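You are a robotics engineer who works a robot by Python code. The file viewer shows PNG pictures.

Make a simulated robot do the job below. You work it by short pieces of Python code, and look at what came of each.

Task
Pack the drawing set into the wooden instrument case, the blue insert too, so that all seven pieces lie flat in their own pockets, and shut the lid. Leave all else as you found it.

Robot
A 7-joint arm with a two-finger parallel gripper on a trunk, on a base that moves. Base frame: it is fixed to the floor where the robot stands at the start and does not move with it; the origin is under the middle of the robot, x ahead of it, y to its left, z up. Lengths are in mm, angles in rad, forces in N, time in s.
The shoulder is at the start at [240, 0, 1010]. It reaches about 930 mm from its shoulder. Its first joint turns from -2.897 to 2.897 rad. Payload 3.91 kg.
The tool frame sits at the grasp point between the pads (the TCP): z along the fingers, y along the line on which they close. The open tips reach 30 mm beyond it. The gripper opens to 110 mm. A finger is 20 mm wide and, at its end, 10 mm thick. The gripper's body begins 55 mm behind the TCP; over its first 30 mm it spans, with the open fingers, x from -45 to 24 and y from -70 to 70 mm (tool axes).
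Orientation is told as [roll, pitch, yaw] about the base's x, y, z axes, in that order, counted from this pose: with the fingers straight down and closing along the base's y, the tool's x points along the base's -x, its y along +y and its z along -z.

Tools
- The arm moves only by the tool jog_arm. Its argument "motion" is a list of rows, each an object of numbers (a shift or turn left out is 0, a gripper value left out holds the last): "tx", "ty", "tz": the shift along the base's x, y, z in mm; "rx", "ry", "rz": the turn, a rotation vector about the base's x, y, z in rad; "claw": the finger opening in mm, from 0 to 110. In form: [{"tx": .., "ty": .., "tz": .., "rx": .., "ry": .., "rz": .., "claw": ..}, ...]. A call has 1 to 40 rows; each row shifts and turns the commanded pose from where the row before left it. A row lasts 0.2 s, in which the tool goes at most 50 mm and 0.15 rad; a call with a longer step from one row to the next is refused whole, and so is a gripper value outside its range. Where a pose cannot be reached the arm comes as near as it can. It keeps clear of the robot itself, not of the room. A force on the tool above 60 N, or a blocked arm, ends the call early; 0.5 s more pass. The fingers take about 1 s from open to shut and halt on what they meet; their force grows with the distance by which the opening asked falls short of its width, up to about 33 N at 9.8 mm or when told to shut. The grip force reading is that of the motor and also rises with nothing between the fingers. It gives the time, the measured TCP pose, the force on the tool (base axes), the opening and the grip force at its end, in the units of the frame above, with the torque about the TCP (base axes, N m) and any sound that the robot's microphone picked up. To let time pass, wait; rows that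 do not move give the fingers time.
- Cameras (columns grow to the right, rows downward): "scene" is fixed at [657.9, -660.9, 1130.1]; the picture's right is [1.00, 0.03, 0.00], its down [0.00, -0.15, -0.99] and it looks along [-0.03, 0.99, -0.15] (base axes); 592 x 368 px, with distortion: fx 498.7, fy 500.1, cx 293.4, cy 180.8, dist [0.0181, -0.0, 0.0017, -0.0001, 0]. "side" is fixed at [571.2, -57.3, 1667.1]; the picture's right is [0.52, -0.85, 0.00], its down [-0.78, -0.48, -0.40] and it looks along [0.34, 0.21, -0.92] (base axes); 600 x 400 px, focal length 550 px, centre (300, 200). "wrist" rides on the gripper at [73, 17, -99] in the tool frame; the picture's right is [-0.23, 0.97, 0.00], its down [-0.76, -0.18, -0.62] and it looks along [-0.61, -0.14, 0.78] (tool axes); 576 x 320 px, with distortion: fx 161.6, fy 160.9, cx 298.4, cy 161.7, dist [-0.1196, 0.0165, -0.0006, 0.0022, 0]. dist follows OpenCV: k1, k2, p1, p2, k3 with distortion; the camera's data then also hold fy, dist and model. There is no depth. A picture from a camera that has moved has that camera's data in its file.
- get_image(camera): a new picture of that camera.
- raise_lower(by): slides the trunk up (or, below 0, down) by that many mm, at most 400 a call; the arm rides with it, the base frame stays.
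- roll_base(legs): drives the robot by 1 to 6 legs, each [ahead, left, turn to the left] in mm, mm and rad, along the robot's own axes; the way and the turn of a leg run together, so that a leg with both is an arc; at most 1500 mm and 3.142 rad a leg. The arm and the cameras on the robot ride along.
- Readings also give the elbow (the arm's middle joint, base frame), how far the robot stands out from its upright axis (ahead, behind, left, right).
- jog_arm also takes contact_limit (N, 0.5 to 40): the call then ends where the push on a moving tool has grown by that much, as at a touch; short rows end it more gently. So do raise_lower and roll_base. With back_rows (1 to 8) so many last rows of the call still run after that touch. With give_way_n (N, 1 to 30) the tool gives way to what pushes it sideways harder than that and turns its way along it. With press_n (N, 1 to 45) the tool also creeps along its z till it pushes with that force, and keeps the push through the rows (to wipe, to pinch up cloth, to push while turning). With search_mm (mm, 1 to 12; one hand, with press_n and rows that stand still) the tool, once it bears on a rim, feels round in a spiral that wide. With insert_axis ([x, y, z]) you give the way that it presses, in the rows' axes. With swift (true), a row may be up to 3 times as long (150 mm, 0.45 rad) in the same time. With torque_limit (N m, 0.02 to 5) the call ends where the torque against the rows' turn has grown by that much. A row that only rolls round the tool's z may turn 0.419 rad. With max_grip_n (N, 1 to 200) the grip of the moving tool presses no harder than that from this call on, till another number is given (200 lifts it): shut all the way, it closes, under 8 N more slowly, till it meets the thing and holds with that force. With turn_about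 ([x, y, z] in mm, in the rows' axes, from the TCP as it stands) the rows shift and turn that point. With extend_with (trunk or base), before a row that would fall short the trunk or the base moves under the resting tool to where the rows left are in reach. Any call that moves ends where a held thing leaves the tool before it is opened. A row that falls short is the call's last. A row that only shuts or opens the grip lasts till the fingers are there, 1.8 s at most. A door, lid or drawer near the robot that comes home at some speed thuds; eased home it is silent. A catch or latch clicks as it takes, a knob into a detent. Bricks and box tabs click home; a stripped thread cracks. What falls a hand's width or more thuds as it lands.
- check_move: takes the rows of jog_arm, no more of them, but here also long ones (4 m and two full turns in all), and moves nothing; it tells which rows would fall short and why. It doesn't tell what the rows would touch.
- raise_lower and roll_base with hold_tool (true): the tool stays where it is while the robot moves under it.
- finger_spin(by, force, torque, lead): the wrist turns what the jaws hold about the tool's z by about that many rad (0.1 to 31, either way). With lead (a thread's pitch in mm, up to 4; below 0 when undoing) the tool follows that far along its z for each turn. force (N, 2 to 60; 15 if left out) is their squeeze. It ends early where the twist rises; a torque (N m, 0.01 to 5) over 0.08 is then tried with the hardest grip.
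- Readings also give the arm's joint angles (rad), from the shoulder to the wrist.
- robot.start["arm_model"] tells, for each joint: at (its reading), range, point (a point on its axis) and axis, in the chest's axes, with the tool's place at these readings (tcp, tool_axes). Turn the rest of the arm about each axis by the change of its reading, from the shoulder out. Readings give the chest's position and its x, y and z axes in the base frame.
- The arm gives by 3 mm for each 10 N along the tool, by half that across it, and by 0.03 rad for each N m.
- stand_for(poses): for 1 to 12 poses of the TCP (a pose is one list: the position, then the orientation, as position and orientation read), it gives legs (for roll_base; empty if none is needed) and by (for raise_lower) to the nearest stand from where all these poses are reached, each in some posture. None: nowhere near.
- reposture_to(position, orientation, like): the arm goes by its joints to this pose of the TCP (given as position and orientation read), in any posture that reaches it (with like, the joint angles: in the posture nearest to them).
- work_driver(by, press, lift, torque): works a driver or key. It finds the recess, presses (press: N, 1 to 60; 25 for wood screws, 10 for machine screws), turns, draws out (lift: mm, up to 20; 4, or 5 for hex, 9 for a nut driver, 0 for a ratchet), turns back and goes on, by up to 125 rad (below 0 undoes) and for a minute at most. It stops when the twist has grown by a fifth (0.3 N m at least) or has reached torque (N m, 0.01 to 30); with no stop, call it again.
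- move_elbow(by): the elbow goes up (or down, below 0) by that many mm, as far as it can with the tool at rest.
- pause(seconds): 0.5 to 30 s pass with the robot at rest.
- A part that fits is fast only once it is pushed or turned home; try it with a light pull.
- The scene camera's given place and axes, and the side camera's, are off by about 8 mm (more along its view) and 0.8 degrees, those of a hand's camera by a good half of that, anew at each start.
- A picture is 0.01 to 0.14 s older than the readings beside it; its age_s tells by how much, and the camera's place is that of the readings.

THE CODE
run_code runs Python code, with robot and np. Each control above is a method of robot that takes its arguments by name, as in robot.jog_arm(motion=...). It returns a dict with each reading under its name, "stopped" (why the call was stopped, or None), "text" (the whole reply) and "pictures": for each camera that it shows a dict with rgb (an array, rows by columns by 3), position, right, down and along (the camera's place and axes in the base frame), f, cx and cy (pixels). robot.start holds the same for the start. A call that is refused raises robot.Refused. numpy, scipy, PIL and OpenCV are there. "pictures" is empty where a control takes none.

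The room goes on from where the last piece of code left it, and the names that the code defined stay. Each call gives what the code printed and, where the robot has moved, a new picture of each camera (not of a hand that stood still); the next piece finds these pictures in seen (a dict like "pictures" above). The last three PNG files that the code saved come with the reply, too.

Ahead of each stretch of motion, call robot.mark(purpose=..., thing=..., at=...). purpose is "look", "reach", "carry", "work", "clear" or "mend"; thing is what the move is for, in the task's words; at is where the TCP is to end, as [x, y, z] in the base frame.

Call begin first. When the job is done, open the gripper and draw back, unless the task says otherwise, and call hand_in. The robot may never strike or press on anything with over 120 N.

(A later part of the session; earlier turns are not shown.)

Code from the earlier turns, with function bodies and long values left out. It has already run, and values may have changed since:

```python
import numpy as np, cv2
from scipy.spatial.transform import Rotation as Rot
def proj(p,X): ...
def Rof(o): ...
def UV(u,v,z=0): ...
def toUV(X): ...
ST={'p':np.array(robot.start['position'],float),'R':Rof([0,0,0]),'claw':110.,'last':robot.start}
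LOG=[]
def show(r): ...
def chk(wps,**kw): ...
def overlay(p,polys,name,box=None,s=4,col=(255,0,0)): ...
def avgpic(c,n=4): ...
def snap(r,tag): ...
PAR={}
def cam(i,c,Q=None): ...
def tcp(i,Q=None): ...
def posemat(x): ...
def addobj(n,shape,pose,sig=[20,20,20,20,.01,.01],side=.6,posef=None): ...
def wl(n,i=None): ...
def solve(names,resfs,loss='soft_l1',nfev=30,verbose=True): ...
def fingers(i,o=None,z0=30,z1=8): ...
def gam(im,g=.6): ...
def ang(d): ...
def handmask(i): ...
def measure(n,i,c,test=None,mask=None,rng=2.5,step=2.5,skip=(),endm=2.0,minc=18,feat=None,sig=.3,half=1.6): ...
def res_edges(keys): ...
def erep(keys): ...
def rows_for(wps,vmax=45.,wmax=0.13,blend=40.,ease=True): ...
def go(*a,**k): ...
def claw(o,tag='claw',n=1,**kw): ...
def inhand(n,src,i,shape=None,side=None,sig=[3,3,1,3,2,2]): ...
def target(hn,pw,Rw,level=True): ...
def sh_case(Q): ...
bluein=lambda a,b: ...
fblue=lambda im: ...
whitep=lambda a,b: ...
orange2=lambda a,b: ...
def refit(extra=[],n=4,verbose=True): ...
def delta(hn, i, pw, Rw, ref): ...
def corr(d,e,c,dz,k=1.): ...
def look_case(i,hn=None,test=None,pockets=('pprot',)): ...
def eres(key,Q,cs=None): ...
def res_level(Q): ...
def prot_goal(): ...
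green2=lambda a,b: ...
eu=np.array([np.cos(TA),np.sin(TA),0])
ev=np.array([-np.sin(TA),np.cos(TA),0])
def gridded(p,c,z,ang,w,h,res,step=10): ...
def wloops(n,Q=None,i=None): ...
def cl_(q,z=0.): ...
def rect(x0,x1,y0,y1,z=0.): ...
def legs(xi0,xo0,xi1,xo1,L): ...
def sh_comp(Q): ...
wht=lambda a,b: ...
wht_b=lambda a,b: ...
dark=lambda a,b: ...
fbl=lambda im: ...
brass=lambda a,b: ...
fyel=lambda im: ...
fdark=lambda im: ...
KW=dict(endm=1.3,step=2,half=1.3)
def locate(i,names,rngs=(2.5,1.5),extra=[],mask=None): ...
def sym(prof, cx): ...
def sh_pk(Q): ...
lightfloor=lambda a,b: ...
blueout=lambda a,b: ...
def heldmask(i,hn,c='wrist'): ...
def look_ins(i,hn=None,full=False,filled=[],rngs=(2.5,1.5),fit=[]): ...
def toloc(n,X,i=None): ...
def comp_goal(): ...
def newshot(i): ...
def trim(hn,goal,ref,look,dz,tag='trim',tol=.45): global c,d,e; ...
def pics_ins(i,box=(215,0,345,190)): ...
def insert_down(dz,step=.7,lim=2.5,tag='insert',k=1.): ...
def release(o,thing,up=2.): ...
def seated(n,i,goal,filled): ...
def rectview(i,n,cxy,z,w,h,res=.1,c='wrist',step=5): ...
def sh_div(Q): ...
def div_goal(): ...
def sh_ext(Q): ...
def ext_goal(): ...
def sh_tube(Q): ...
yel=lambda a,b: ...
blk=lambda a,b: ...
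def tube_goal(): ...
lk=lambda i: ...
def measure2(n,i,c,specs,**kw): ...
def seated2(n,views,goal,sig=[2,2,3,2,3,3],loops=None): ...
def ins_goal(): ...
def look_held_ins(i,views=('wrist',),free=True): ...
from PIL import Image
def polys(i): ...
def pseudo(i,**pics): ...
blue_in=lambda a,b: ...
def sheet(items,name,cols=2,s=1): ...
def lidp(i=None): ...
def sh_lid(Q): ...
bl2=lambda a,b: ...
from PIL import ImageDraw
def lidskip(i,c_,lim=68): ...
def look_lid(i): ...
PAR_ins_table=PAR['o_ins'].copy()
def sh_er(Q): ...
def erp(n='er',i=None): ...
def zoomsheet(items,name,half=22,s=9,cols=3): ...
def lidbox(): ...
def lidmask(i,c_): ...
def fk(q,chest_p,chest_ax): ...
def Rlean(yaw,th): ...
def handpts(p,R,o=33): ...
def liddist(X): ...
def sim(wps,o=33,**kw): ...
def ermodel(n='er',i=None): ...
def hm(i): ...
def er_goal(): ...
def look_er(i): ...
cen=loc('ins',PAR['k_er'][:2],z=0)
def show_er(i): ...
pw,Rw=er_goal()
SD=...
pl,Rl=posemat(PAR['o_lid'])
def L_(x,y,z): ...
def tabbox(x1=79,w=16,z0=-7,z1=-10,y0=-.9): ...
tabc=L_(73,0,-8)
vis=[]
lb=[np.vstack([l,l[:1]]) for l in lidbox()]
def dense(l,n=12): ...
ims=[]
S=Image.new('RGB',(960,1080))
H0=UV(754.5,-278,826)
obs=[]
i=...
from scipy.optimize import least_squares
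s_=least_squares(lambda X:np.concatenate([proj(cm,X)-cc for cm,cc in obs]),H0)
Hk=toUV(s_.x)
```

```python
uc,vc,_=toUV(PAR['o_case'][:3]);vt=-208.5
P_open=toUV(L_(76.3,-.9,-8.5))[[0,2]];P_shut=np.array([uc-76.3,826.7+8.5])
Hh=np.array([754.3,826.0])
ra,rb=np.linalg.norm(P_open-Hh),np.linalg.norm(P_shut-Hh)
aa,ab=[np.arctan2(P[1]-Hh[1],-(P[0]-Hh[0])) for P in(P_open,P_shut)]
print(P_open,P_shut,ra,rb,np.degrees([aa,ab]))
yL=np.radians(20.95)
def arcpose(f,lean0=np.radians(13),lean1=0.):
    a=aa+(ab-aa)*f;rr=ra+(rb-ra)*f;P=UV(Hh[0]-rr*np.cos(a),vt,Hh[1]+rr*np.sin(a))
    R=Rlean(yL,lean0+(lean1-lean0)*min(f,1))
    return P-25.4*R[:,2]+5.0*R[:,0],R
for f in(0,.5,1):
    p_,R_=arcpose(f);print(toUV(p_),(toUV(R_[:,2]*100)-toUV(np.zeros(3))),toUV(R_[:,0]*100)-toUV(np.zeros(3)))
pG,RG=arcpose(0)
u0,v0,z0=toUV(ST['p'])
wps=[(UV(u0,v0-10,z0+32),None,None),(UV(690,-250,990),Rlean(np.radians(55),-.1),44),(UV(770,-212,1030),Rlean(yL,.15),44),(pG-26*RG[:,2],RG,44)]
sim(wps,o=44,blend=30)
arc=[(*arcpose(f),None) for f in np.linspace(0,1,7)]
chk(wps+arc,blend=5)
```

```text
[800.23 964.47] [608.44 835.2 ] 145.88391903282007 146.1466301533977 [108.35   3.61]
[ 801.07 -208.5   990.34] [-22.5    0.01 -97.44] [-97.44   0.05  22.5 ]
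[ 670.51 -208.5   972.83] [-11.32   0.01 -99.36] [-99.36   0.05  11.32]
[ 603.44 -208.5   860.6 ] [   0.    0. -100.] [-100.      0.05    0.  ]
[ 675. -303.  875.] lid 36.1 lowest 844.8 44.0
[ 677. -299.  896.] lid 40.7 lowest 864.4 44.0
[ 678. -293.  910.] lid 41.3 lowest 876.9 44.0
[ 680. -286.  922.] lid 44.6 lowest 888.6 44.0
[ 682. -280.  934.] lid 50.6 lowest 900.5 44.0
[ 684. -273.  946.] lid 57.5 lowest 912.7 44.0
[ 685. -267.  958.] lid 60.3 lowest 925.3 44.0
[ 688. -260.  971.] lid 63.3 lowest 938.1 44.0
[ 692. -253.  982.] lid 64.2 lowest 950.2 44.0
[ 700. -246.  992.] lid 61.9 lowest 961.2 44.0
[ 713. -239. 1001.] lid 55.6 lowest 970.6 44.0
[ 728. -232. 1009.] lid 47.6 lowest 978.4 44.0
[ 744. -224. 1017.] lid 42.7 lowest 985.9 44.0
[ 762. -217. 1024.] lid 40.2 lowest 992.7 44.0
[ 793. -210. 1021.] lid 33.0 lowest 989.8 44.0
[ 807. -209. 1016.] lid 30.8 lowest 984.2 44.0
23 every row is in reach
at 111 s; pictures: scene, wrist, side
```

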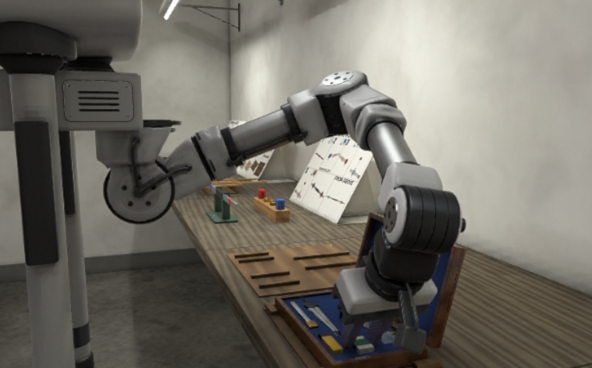

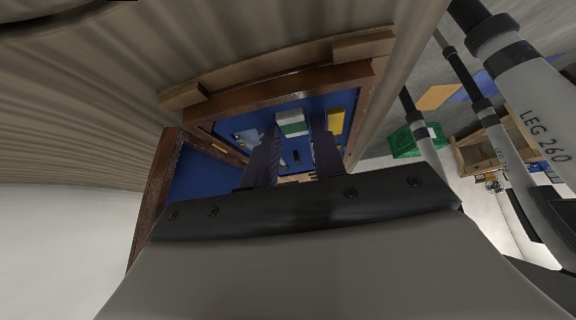

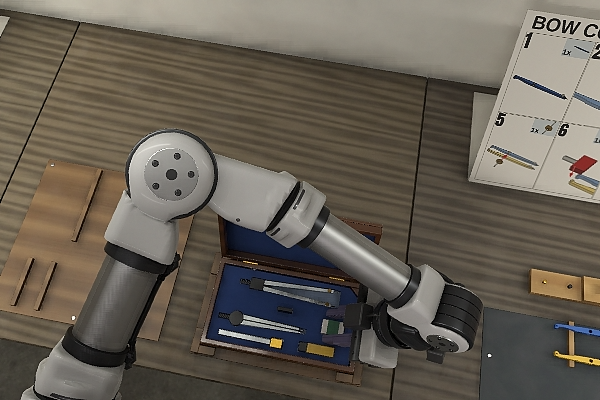

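```python
robot.mark(purpose='reach',thing='lid',at=pG.round(1).tolist())
wps[-1]=(pG-22*RG[:,2],RG,44)
rows,p_,R_,c_=rows_for(wps,vmax=40,blend=30);rows[0]['claw']=28.;rows[1]['claw']=28.
r=robot.jog_arm(motion=rows+[{},{}]);show(r)
if r['stopped']: ST['p']=np.array(r['position'],float);ST['R']=Rof(r['orientation'])
else: ST['p'],ST['R']=p_,R_
ST['claw']=44.;ST['last']=r;i=snap(r,'above tab');newshot(i);print(i,toUV(LOG[i]['p']),toUV(p_))
for c_,box,s in(('scene',(255,200,495,368),5),('side',(185,220,405,390),6)):
    p_=avgpic(c_,8);LOG[i]['pics'][c_]=p_;Image.fromarray(gam(p_['rgb'])).crop(box).resize(((box[2]-box[0])*s,(box[3]-box[1])*s),Image.LANCZOS).save('z_%s.png'%c_)
LOG[i]['pics']['wrist']=dict(LOG[i]['pics']['wrist'],rgb=avgpic('wrist',4)['rgb'])
overlay(cam(i,'wrist'),tabbox(79.3,16,-6.5,-10.5)+[dense(l) for l in lb]+list(fingers(i)),'ov_w.png',box=(170,0,430,190),s=5)
```

```text
t 114.8 pos [829.6, 95.7, 1009.5] ori [0.001, 0.225, 0.372] F [-0.5, 1.0, 0.1] T [-0.03, -0.03, 0.0] open 44.3 gf 0.1 
 q [-0.473, 1.85, 1.281, 1.724, 1.012, 1.85, 1.751] elbow [649.8, 379.0, 1118.3] stopped None
   ['mean force: [0.14, 0.14, -0.29]', "joints allow a turn about the tool's z of: [1.222, -4.887]"]
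61 [ 809.03 -208.23 1009.99] [ 806.02 -208.5  1011.78]
at 115 s; pictures: scene, wrist, side, z_scene.png, z_side.png, ov_w.png
```

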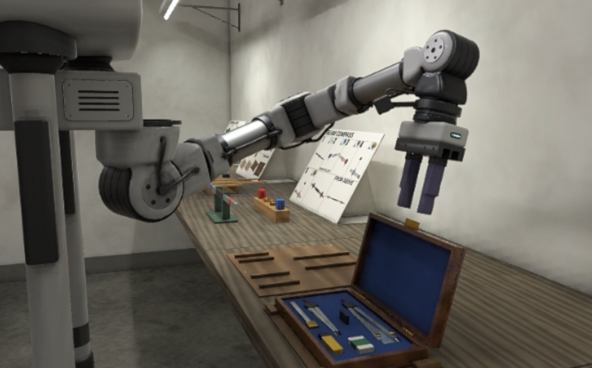

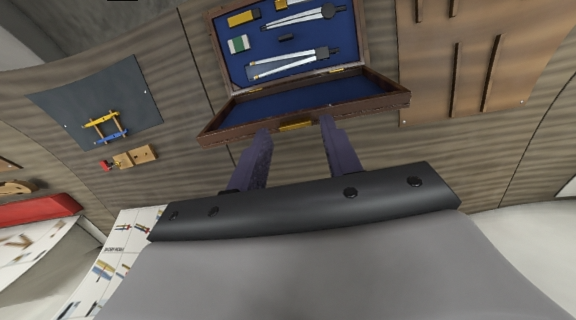

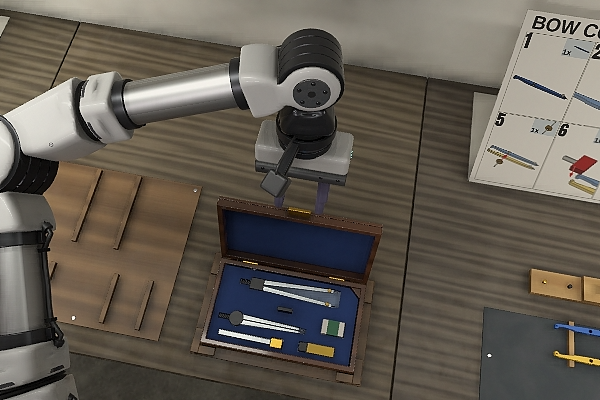

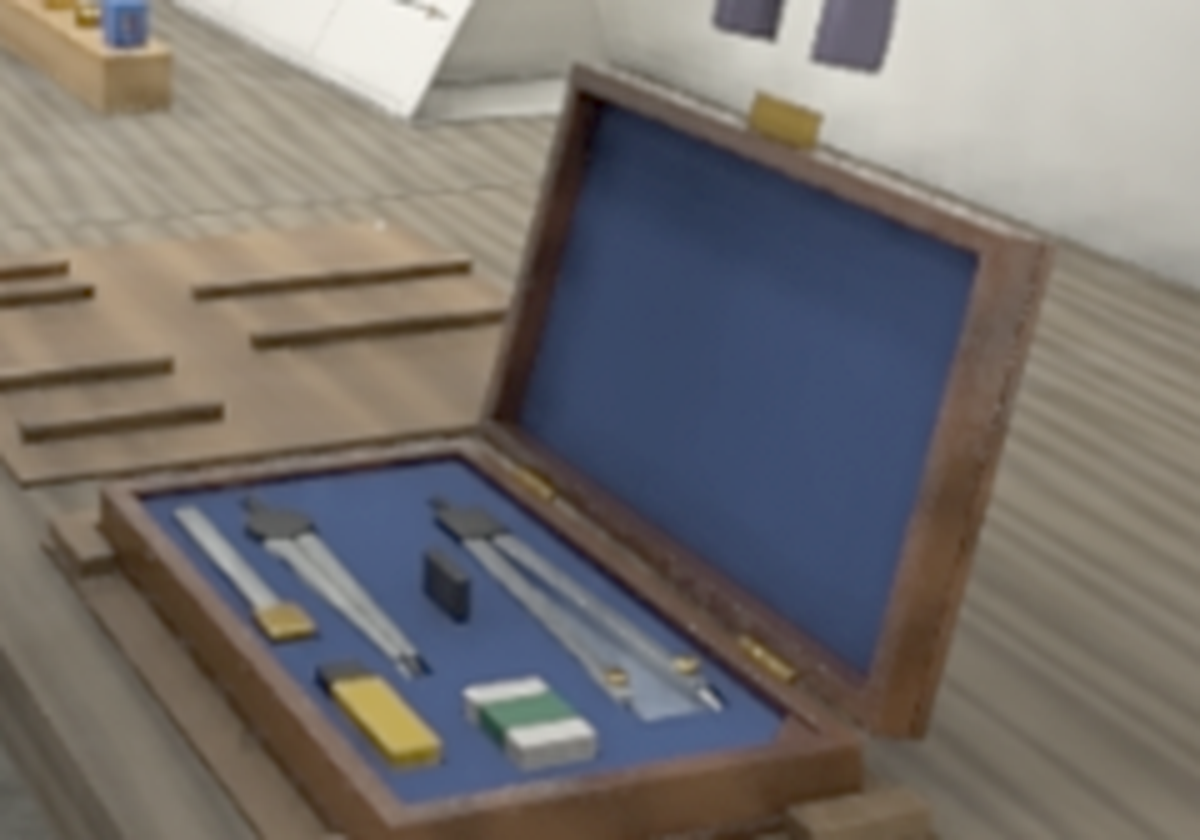

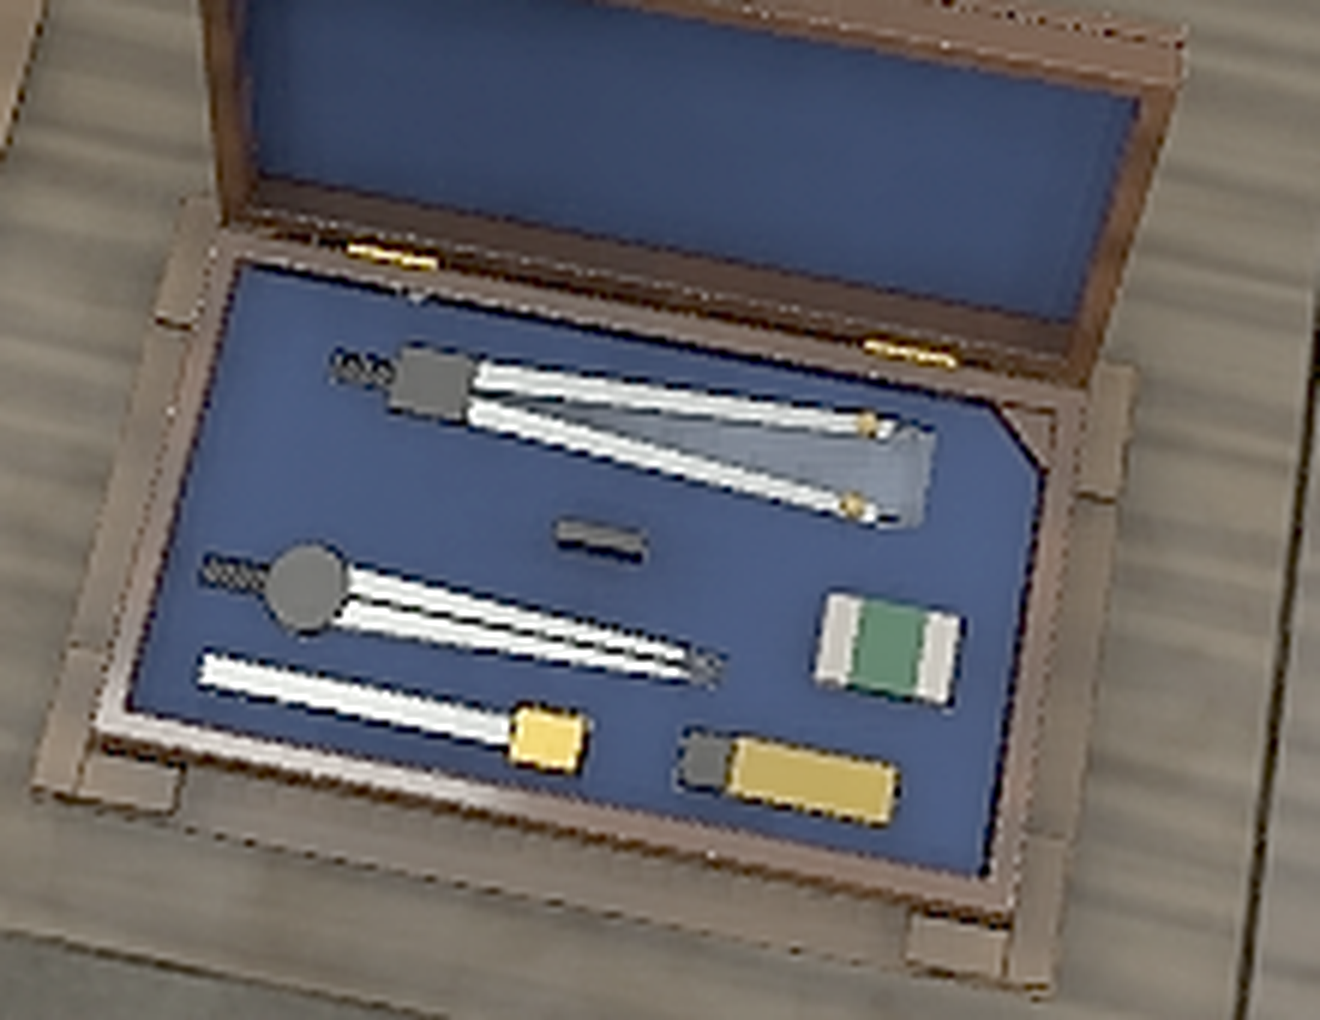

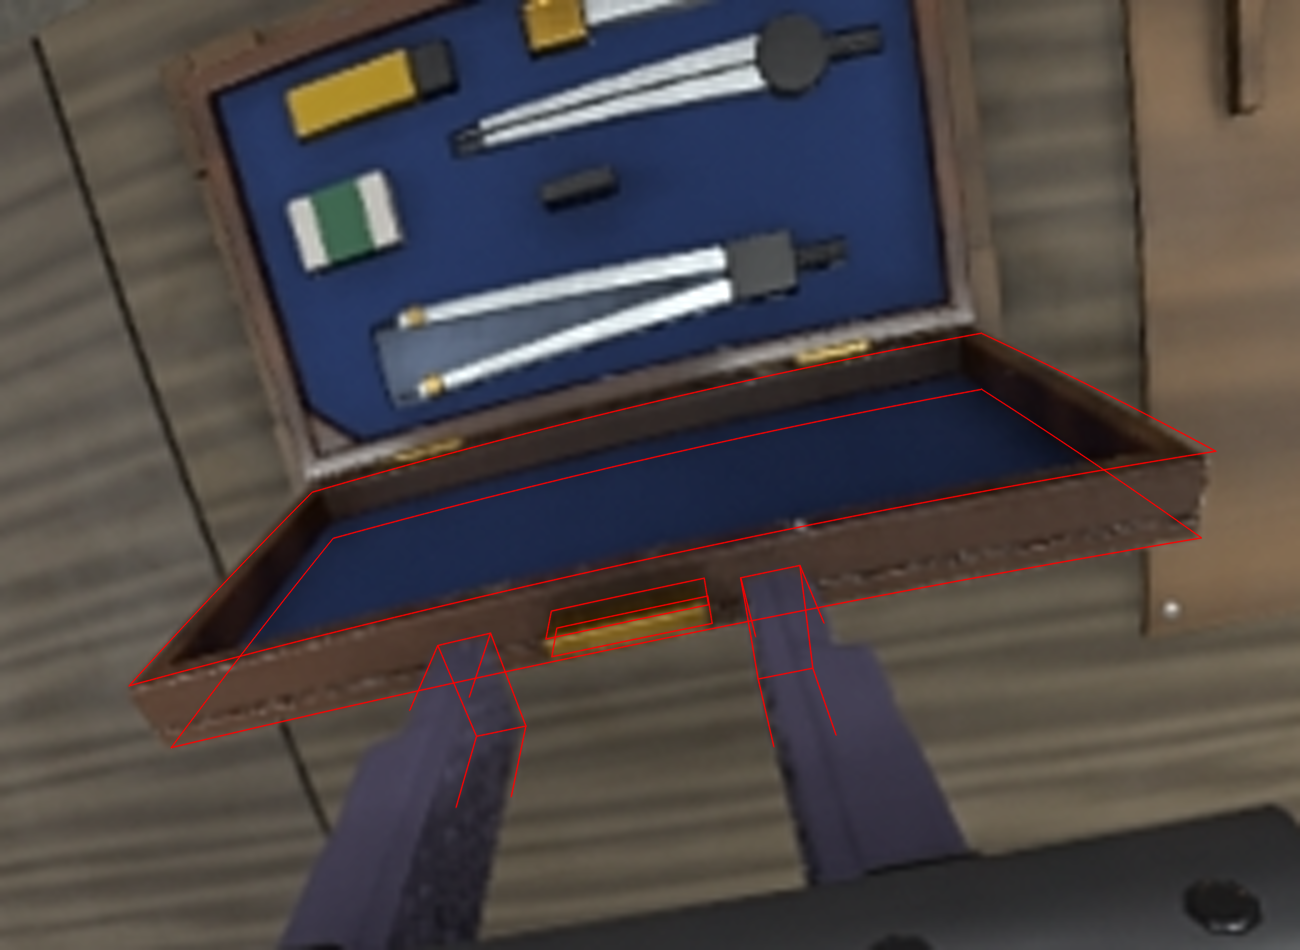

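```python
i=61
for rng in(2.5,1.3):
    measure('ins',i,'wrist',lambda a,b:a[2]>a[0]+12 and b[2]<a[2]-10,rng=rng,minc=10,feat=lambda im:im[...,2],**KW)
    SD=solve(['dp61'],[res_edges([('ins',i,'wrist')])],verbose=False)
erep([('ins',i,'wrist')]);print(PAR['dp61'],toUV(tcp(61)[0]),toUV(ST['p']))
V=[(60,'wrist'),(61,'wrist')]
for rng in(2,1.3):
    for k,c_ in V: measure('er_s',k,c_,lambda a,b:True,rng=rng,sig=.4,**KW)
    SD=solve(['o_er_s'],[res_edges([('er_s',k,c_) for k,c_ in V])],verbose=False)
erep([('er_s',k,c_) for k,c_ in V]);print('eraser',toUV(PAR['o_er_s'][:3])-toUV(er_goal()[0]),PAR['o_er_s'][3:],SD)
# the four other pieces: carry their seated poses (relative to the insert on the table) into the case and overlay
pa,Ra=posemat(PAR_ins_table);pb,Rb=posemat(PAR['o_ins']);pl_=[]
for n in('comp_s','div_s','ext_s','tube_s'):
    pl_+=[((l-pa)@Ra)@Rb.T+pb for l in wl(n,61)]
pl_+=erp('er_s')[:1]
overlay(cam(61,'wrist'),pl_,'ov_w.png',box=(200,0,380,100),s=7)
overlay(cam(61,'scene'),pl_,'ov_scene.png',box=(270,285,420,368),s=8)
overlay(cam(53,'wrist'),pl_[:-1],'ov_w2.png',box=(190,0,380,190),s=5)
```

```text
('ins', 61, 'wrist') 120 mean 0.09 rms 0.21
[ 1.08  0.46  2.77 -4.65  3.06 -5.4 ] [ 810.21 -208.19 1012.77] [ 806.02 -208.5  1011.78]
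('er_s', 60, 'wrist') 31 mean -0.04 rms 0.25
('er_s', 61, 'wrist') 30 mean -0.02 rms 0.23
eraser [-0.2   0.86  0.86] [20.33 -0.34 -0.52] {'o_er_s': array([0.12, 0.16, 0.12, 0.59, 0.3 , 0.75])}
at 115 s; pictures: ov_w.png, ov_scene.png, ov_w2.png
```

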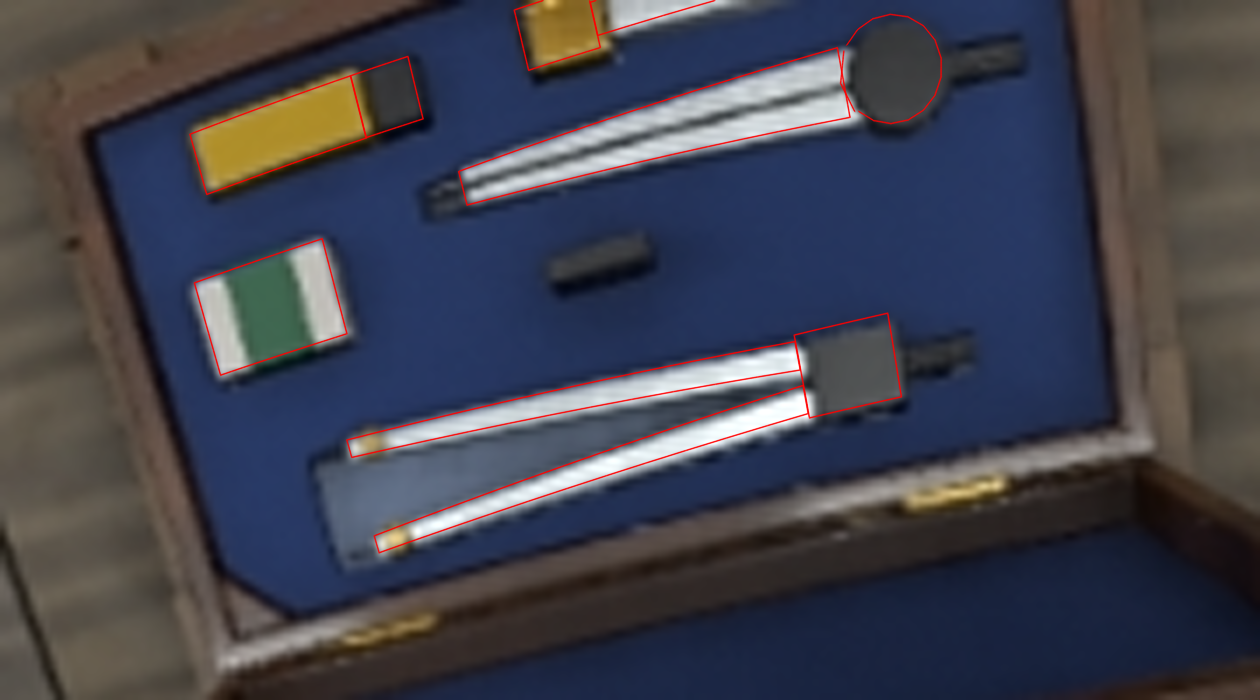

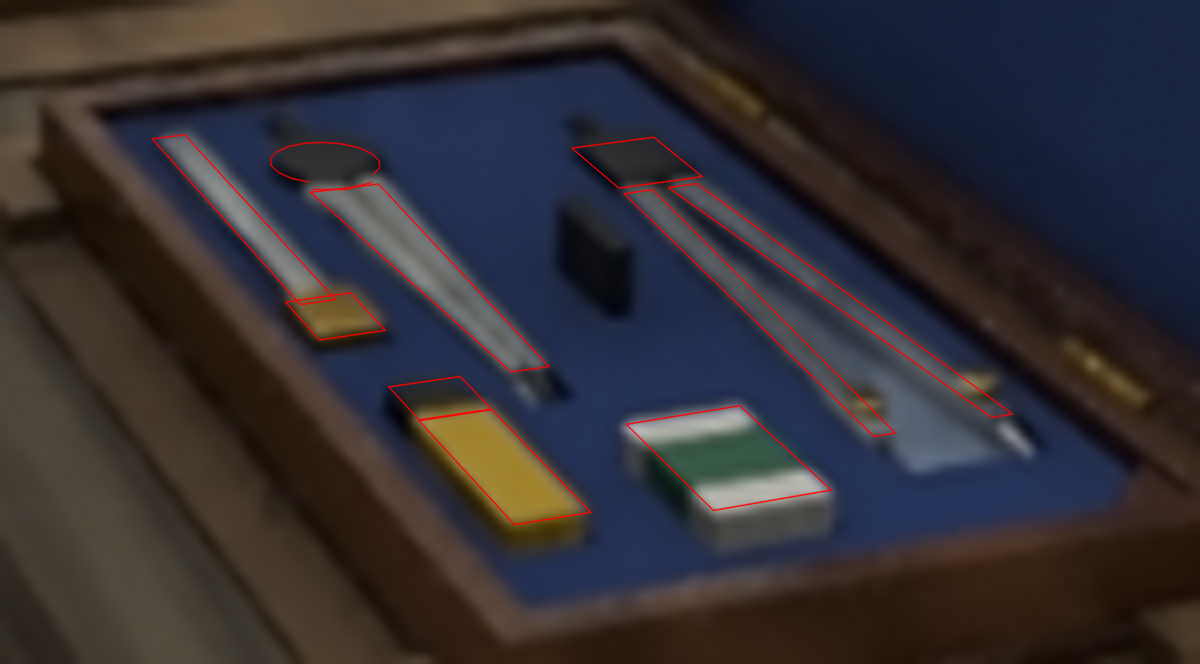

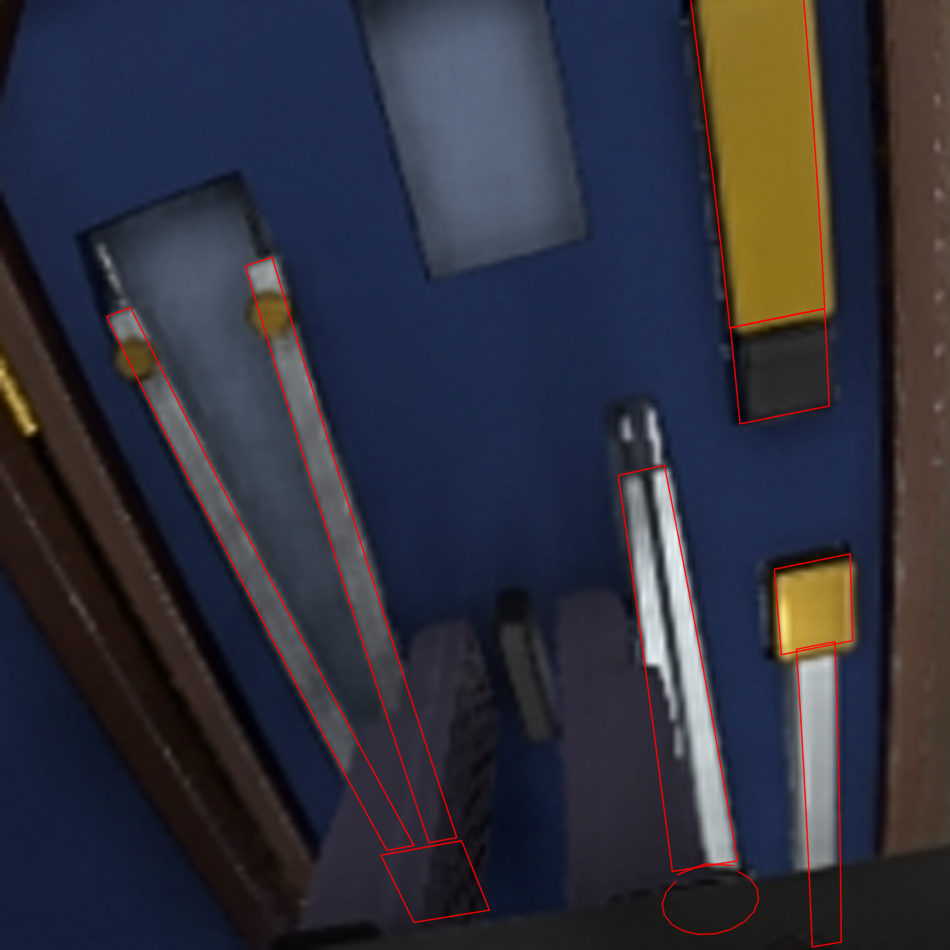

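```python
PAR['dp61']=np.zeros(6)
r=go([(pG-1.5*eu+[0,0,.8],RG,None)],'at tab',vmax=6,extra=[{},{}],contact_limit=3);i=len(LOG)-1
print(toUV(tcp(i)[0]),toUV(pG))
LOG[i]['pics']['wrist']=dict(LOG[i]['pics']['wrist'],rgb=avgpic('wrist',4)['rgb']);LOG[i]['pics']['scene']=avgpic('scene',6)
overlay(cam(i,'wrist'),tabbox(79.3,16,-6.5,-10.5)+[dense(l) for l in lb]+list(fingers(i)),'ov_w.png',box=(230,80,370,180),s=9)
zoomsheet([(cam(i,'scene'),[],tabc),(cam(i,'scene'),tabbox(79.3,16,-6.5,-10.5)+lb+list(fingers(i)),tabc)],'tab.png',half=30,s=11,cols=2)
```

```text
t 116.4 pos [823.6, 92.0, 990.0] ori [0.001, 0.225, 0.372] F [-0.4, 0.2, 0.3] T [0.0, 0.01, -0.02] open 44.3 gf 0.1 
 q [-0.482, 1.824, 1.3, 1.775, 1.035, 1.817, 1.73] elbow [644.0, 382.0, 1104.6] stopped None
   ['mean force: [-0.32, 0.54, -0.1]', "joints allow a turn about the tool's z of: [1.222, -4.887]"]
 log 62 at tab err [ 2.39  0.4  -1.14]
  mean pose [823.16  91.04 990.12] [  1.05 226.03 370.91]
[ 801.19 -209.73  990.12] [ 801.07 -208.5   990.34]
at 116 s; pictures: scene, wrist, side, ov_w.png, tab.png
```

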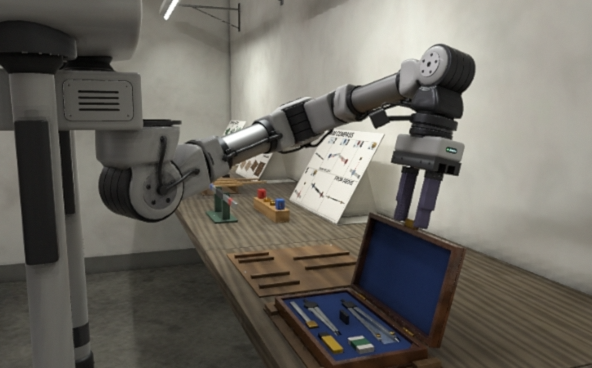

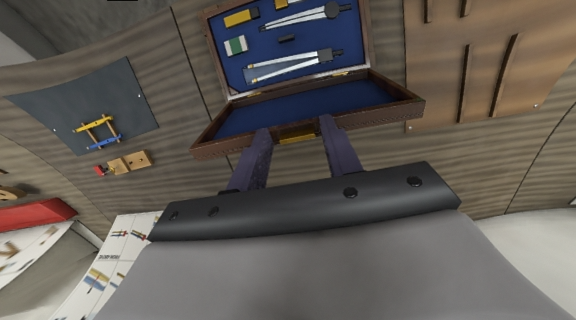

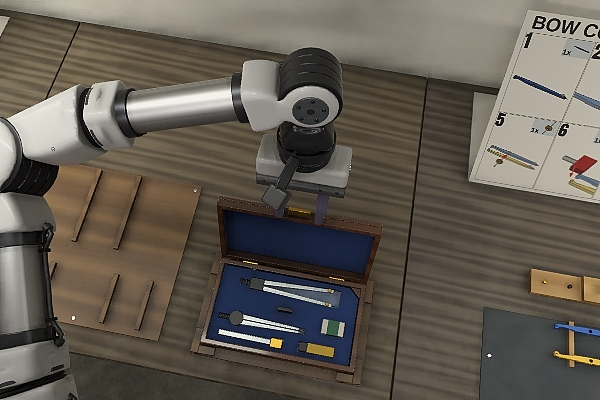

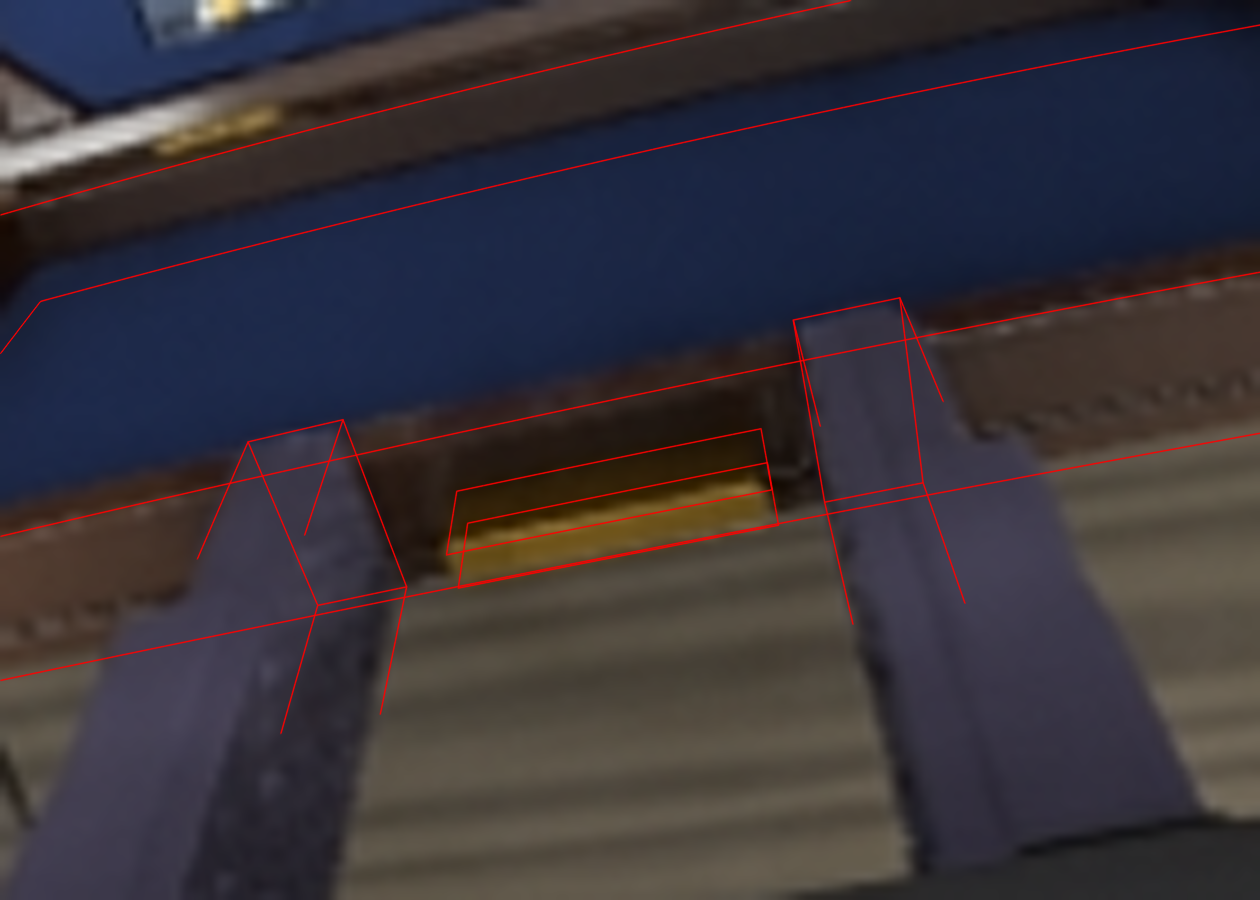

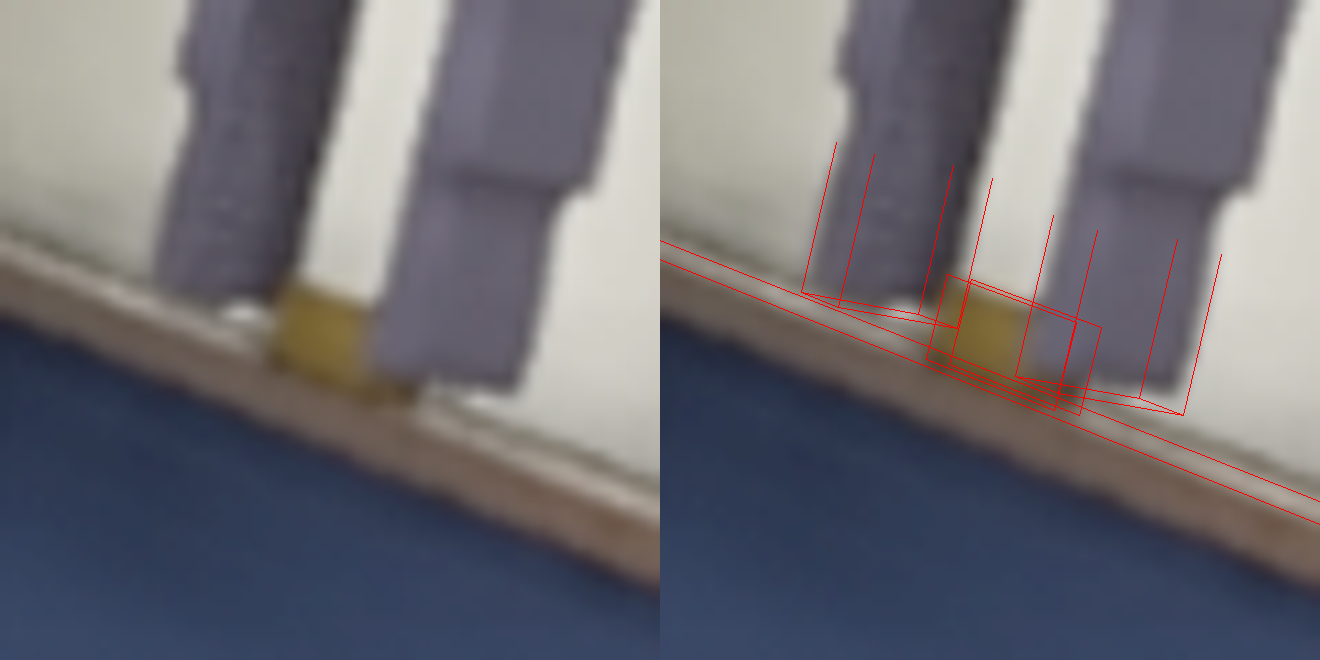

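```python
dv=-0.6*eu+np.array([0,0,-1.0])
r=robot.jog_arm(motion=[dict(tx=float(dv[0]),ty=float(dv[1]),tz=float(dv[2])),{'claw':0.},{}],max_grip_n=22);show(r);ST['p']=ST['p']+dv;ST['claw']=0.;ST['last']=r
i=snap(r,'pinch tab');newshot(i);print(i,toUV(tcp(i)[0]),toUV(ST['p']))
LOG[i]['pics']['scene']=avgpic('scene',6)
overlay(cam(i,'wrist'),tabbox(79.3,16,-6.5,-10.5)+list(fingers(i)),'ov_w.png',box=(230,80,370,180),s=7)
zoomsheet([(cam(i,'scene'),[],tabc),(cam(i,'scene'),tabbox(79.3,16,-6.5,-10.5)+lb+list(fingers(i)),tabc)],'tab.png',half=30,s=11,cols=2)
```

```text
t 117.9 pos [822.4, 91.1, 989.2] ori [0.001, 0.225, 0.372] F [0.0, 0.0, 0.8] T [0.0, 0.0, -0.02] open 31.5 gf 19.5 
 q [-0.483, 1.824, 1.3, 1.778, 1.035, 1.815, 1.73] elbow [645.9, 383.9, 1109.9] stopped None
   ['mean force: [-0.09, 0.09, 0.31]', "joints allow a turn about the tool's z of: [1.222, -4.887]"]
63 [ 801.26 -209.64  989.42] [ 798.97 -208.5   990.14]
at 118 s; pictures: scene, wrist, side, ov_w.png, tab.png
```

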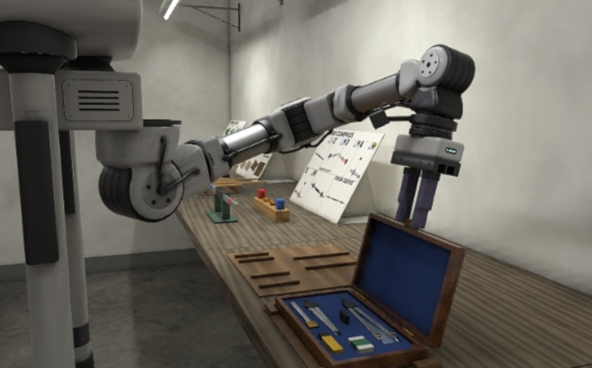

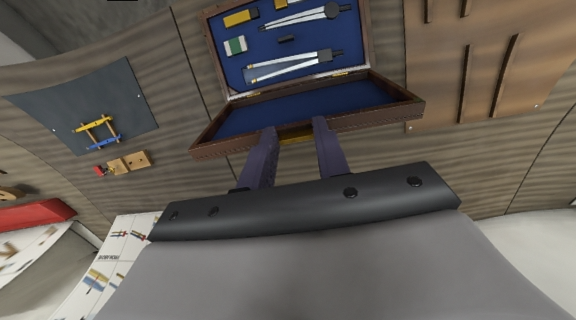

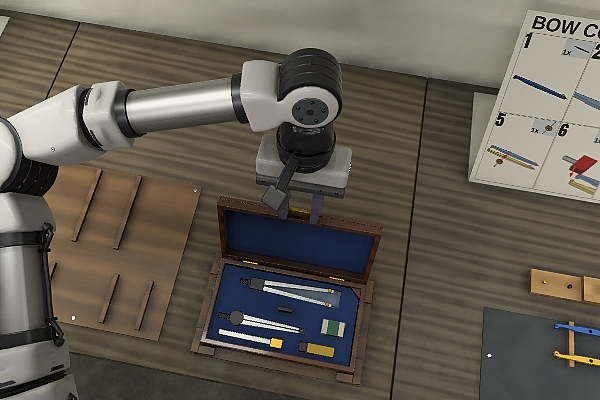

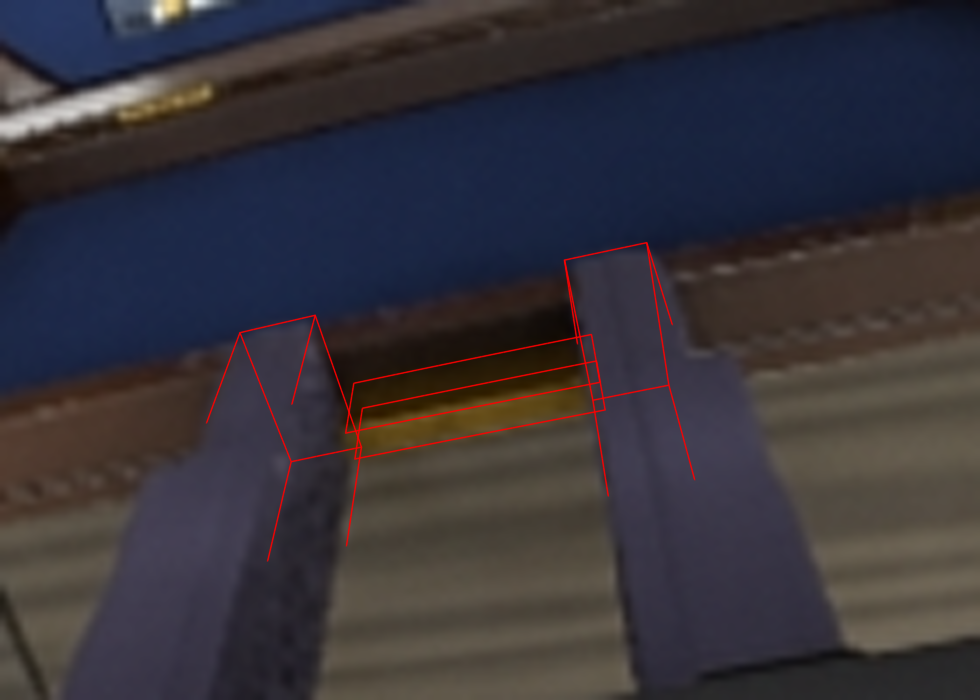

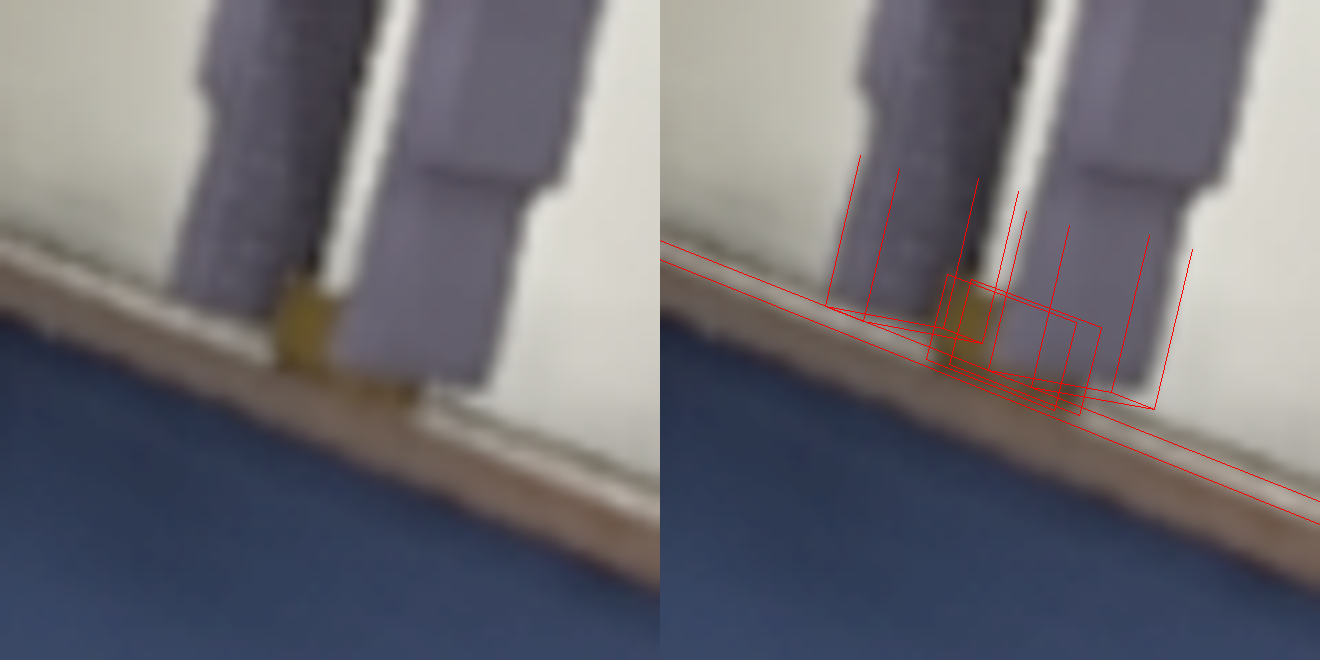

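```python
pS,RS=arcpose(1)
robot.mark(purpose='work',thing='lid',at=pS.round(1).tolist())
off0=ST['p']-pG;off1=-1.5*eu+np.array([0,0,-.3])
def arccmd(f):
    p,R=arcpose(f);w=min(f/.6,1);return p+off0*(1-w)+off1*w,R
def arcrows(fs):
    rows=[];p,R=ST['p'].copy(),ST['R'].copy()
    for f in fs:
        q,S_=arccmd(f);dq=q-p;rv=Rot.from_matrix(S_@R.T).as_rotvec()
        rows.append(dict(zip(('tx','ty','tz','rx','ry','rz'),map(float,np.r_[dq,rv]))));p,R=q,S_
    return rows,p,R
def runarc(fs,tag,extra=[{}],**kw):
    rows,p,R=arcrows(fs);r=robot.jog_arm(motion=rows+extra,**kw);show(r)
    if r['stopped']: ST['p']=np.array(r['position'],float);ST['R']=Rof(r['orientation'])
    else: ST['p'],ST['R']=p,R
    ST['last']=r;i=snap(r,tag);newshot(i);print(i,toUV(tcp(i)[0]),'cmd',toUV(p));return r,i
def lidat(f):
    # lid model turned about the hinge to fraction f of the arc
    Rr=Rot.from_rotvec(ev*(ab-aa)*f).as_matrix();Hp=UV(Hh[0],vt,Hh[1])
    return [(l-Hp)@Rr.T+Hp for l in tabbox(79.3,16,-6.5,-10.5)+[dense(l) for l in lb]]
fs=np.cumsum([.015,.035,.055,.065,.07,.07,.07,.06,.04,.02]);print(fs[-1])
r,i=runarc(fs,'lid half',extra=[{},{}])
LOG[i]['pics']['scene']=avgpic('scene',6);M=lidat(fs[-1]);tc=M[0][:4].mean(0)
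overlay(cam(i,'wrist'),M+list(fingers(i)),'ov_w.png',box=(230,80,370,180),s=7)
zoomsheet([(cam(i,'scene'),[],tc),(cam(i,'scene'),M+list(fingers(i)),tc)],'tab.png',half=30,s=11,cols=2)
```

```text
0.5
t 120.4 pos [703.0, 44.5, 972.8] ori [-0.004, 0.114, 0.371] F [-1.5, 1.4, 0.9] T [-0.07, -0.08, -0.07] open 31.5 gf 19.4 
 q [-0.564, 1.876, 1.204, 2.222, 0.995, 1.641, 1.393] elbow [621.5, 396.6, 1127.4] stopped None
   ['mean force: [-0.64, 0.72, 1.05]', "joints allow a turn about the tool's z of: [1.745, -4.538]"]
64 [ 672.55 -209.37  972.76] cmd [ 668.91 -208.5   972.54]
at 120 s; pictures: scene, wrist, side, ov_w.png, tab.png
```

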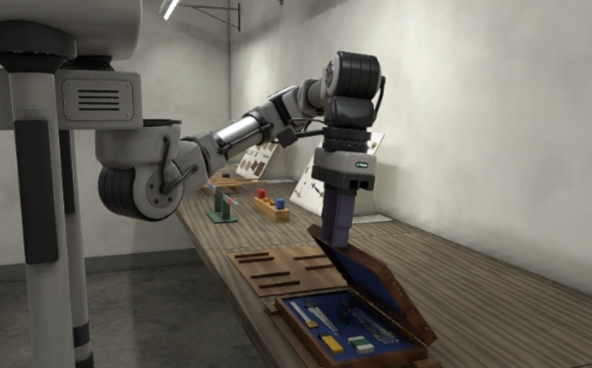

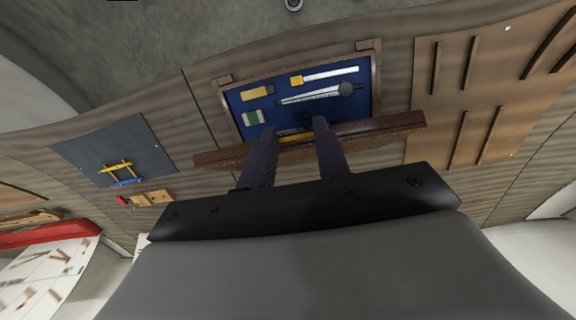

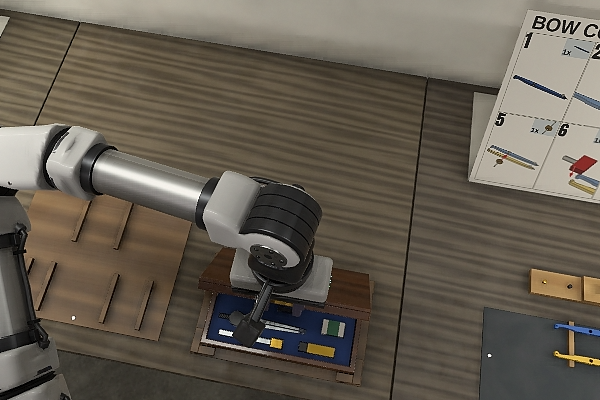

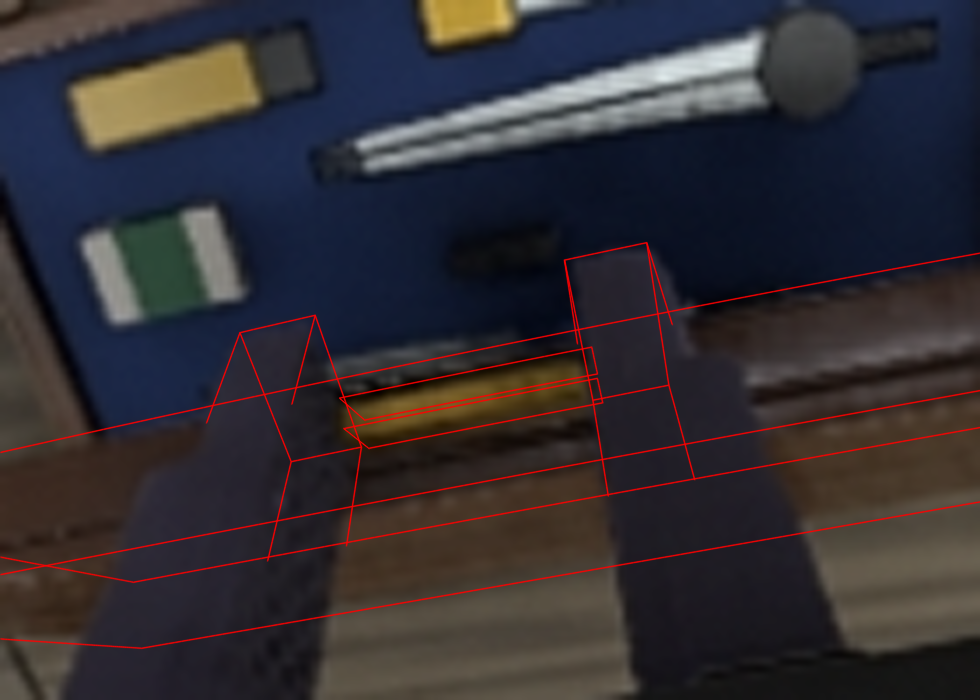

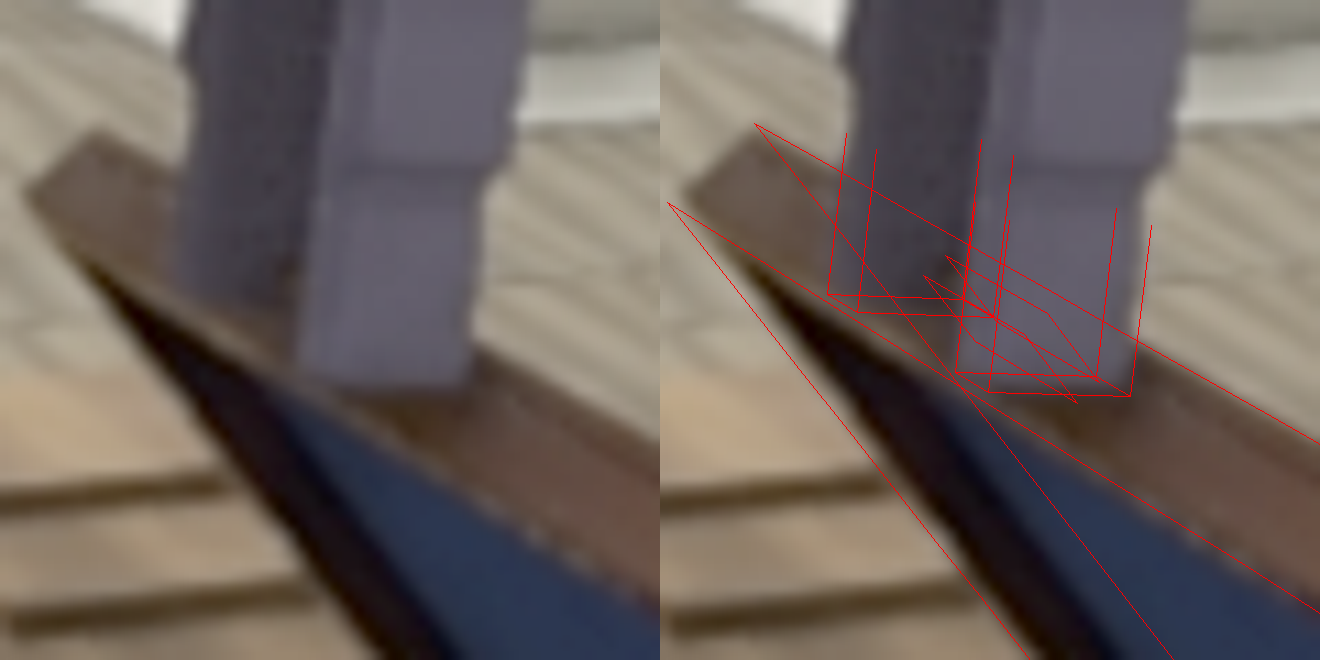

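```python
off1=-2.0*eu+np.array([0,0,-.3])
fs=.5+np.cumsum([.02,.045,.065,.07,.07,.07,.055,.035,.02]);print(fs[-1])
r,i=runarc(fs,'lid nearly shut',extra=[{},{}])
LOG[i]['pics']['scene']=avgpic('scene',6);M=lidat(fs[-1]);tc=M[0][:4].mean(0)
overlay(cam(i,'wrist'),M+list(fingers(i)),'ov_w.png',box=(230,80,370,180),s=7)
p_=cam(i,'scene');box=(255,260,455,368);Image.fromarray(gam(p_['rgb'])).crop(box).resize((200*6,108*6),Image.LANCZOS).save('z_scene.png')
```

```text
0.9500000000000001
t 122.7 pos [639.3, 21.2, 872.4] ori [0.004, 0.007, 0.372] F [2.4, 4.9, -1.2] T [0.05, -0.09, 0.03] open 31.5 gf 20.0 
 q [-0.492, 1.888, 1.405, 2.524, 1.244, 1.403, 1.11] elbow [643.1, 377.3, 1126.7] stopped None
   ['mean force: [2.15, 3.93, -1.12]', "joints allow a turn about the tool's z of: [1.92, -4.189]"]
65 [ 604.62 -209.48  873.22] cmd [ 603.19 -208.5   873.63]
at 123 s; pictures: scene, wrist, side, ov_w.png, z_scene.png
```

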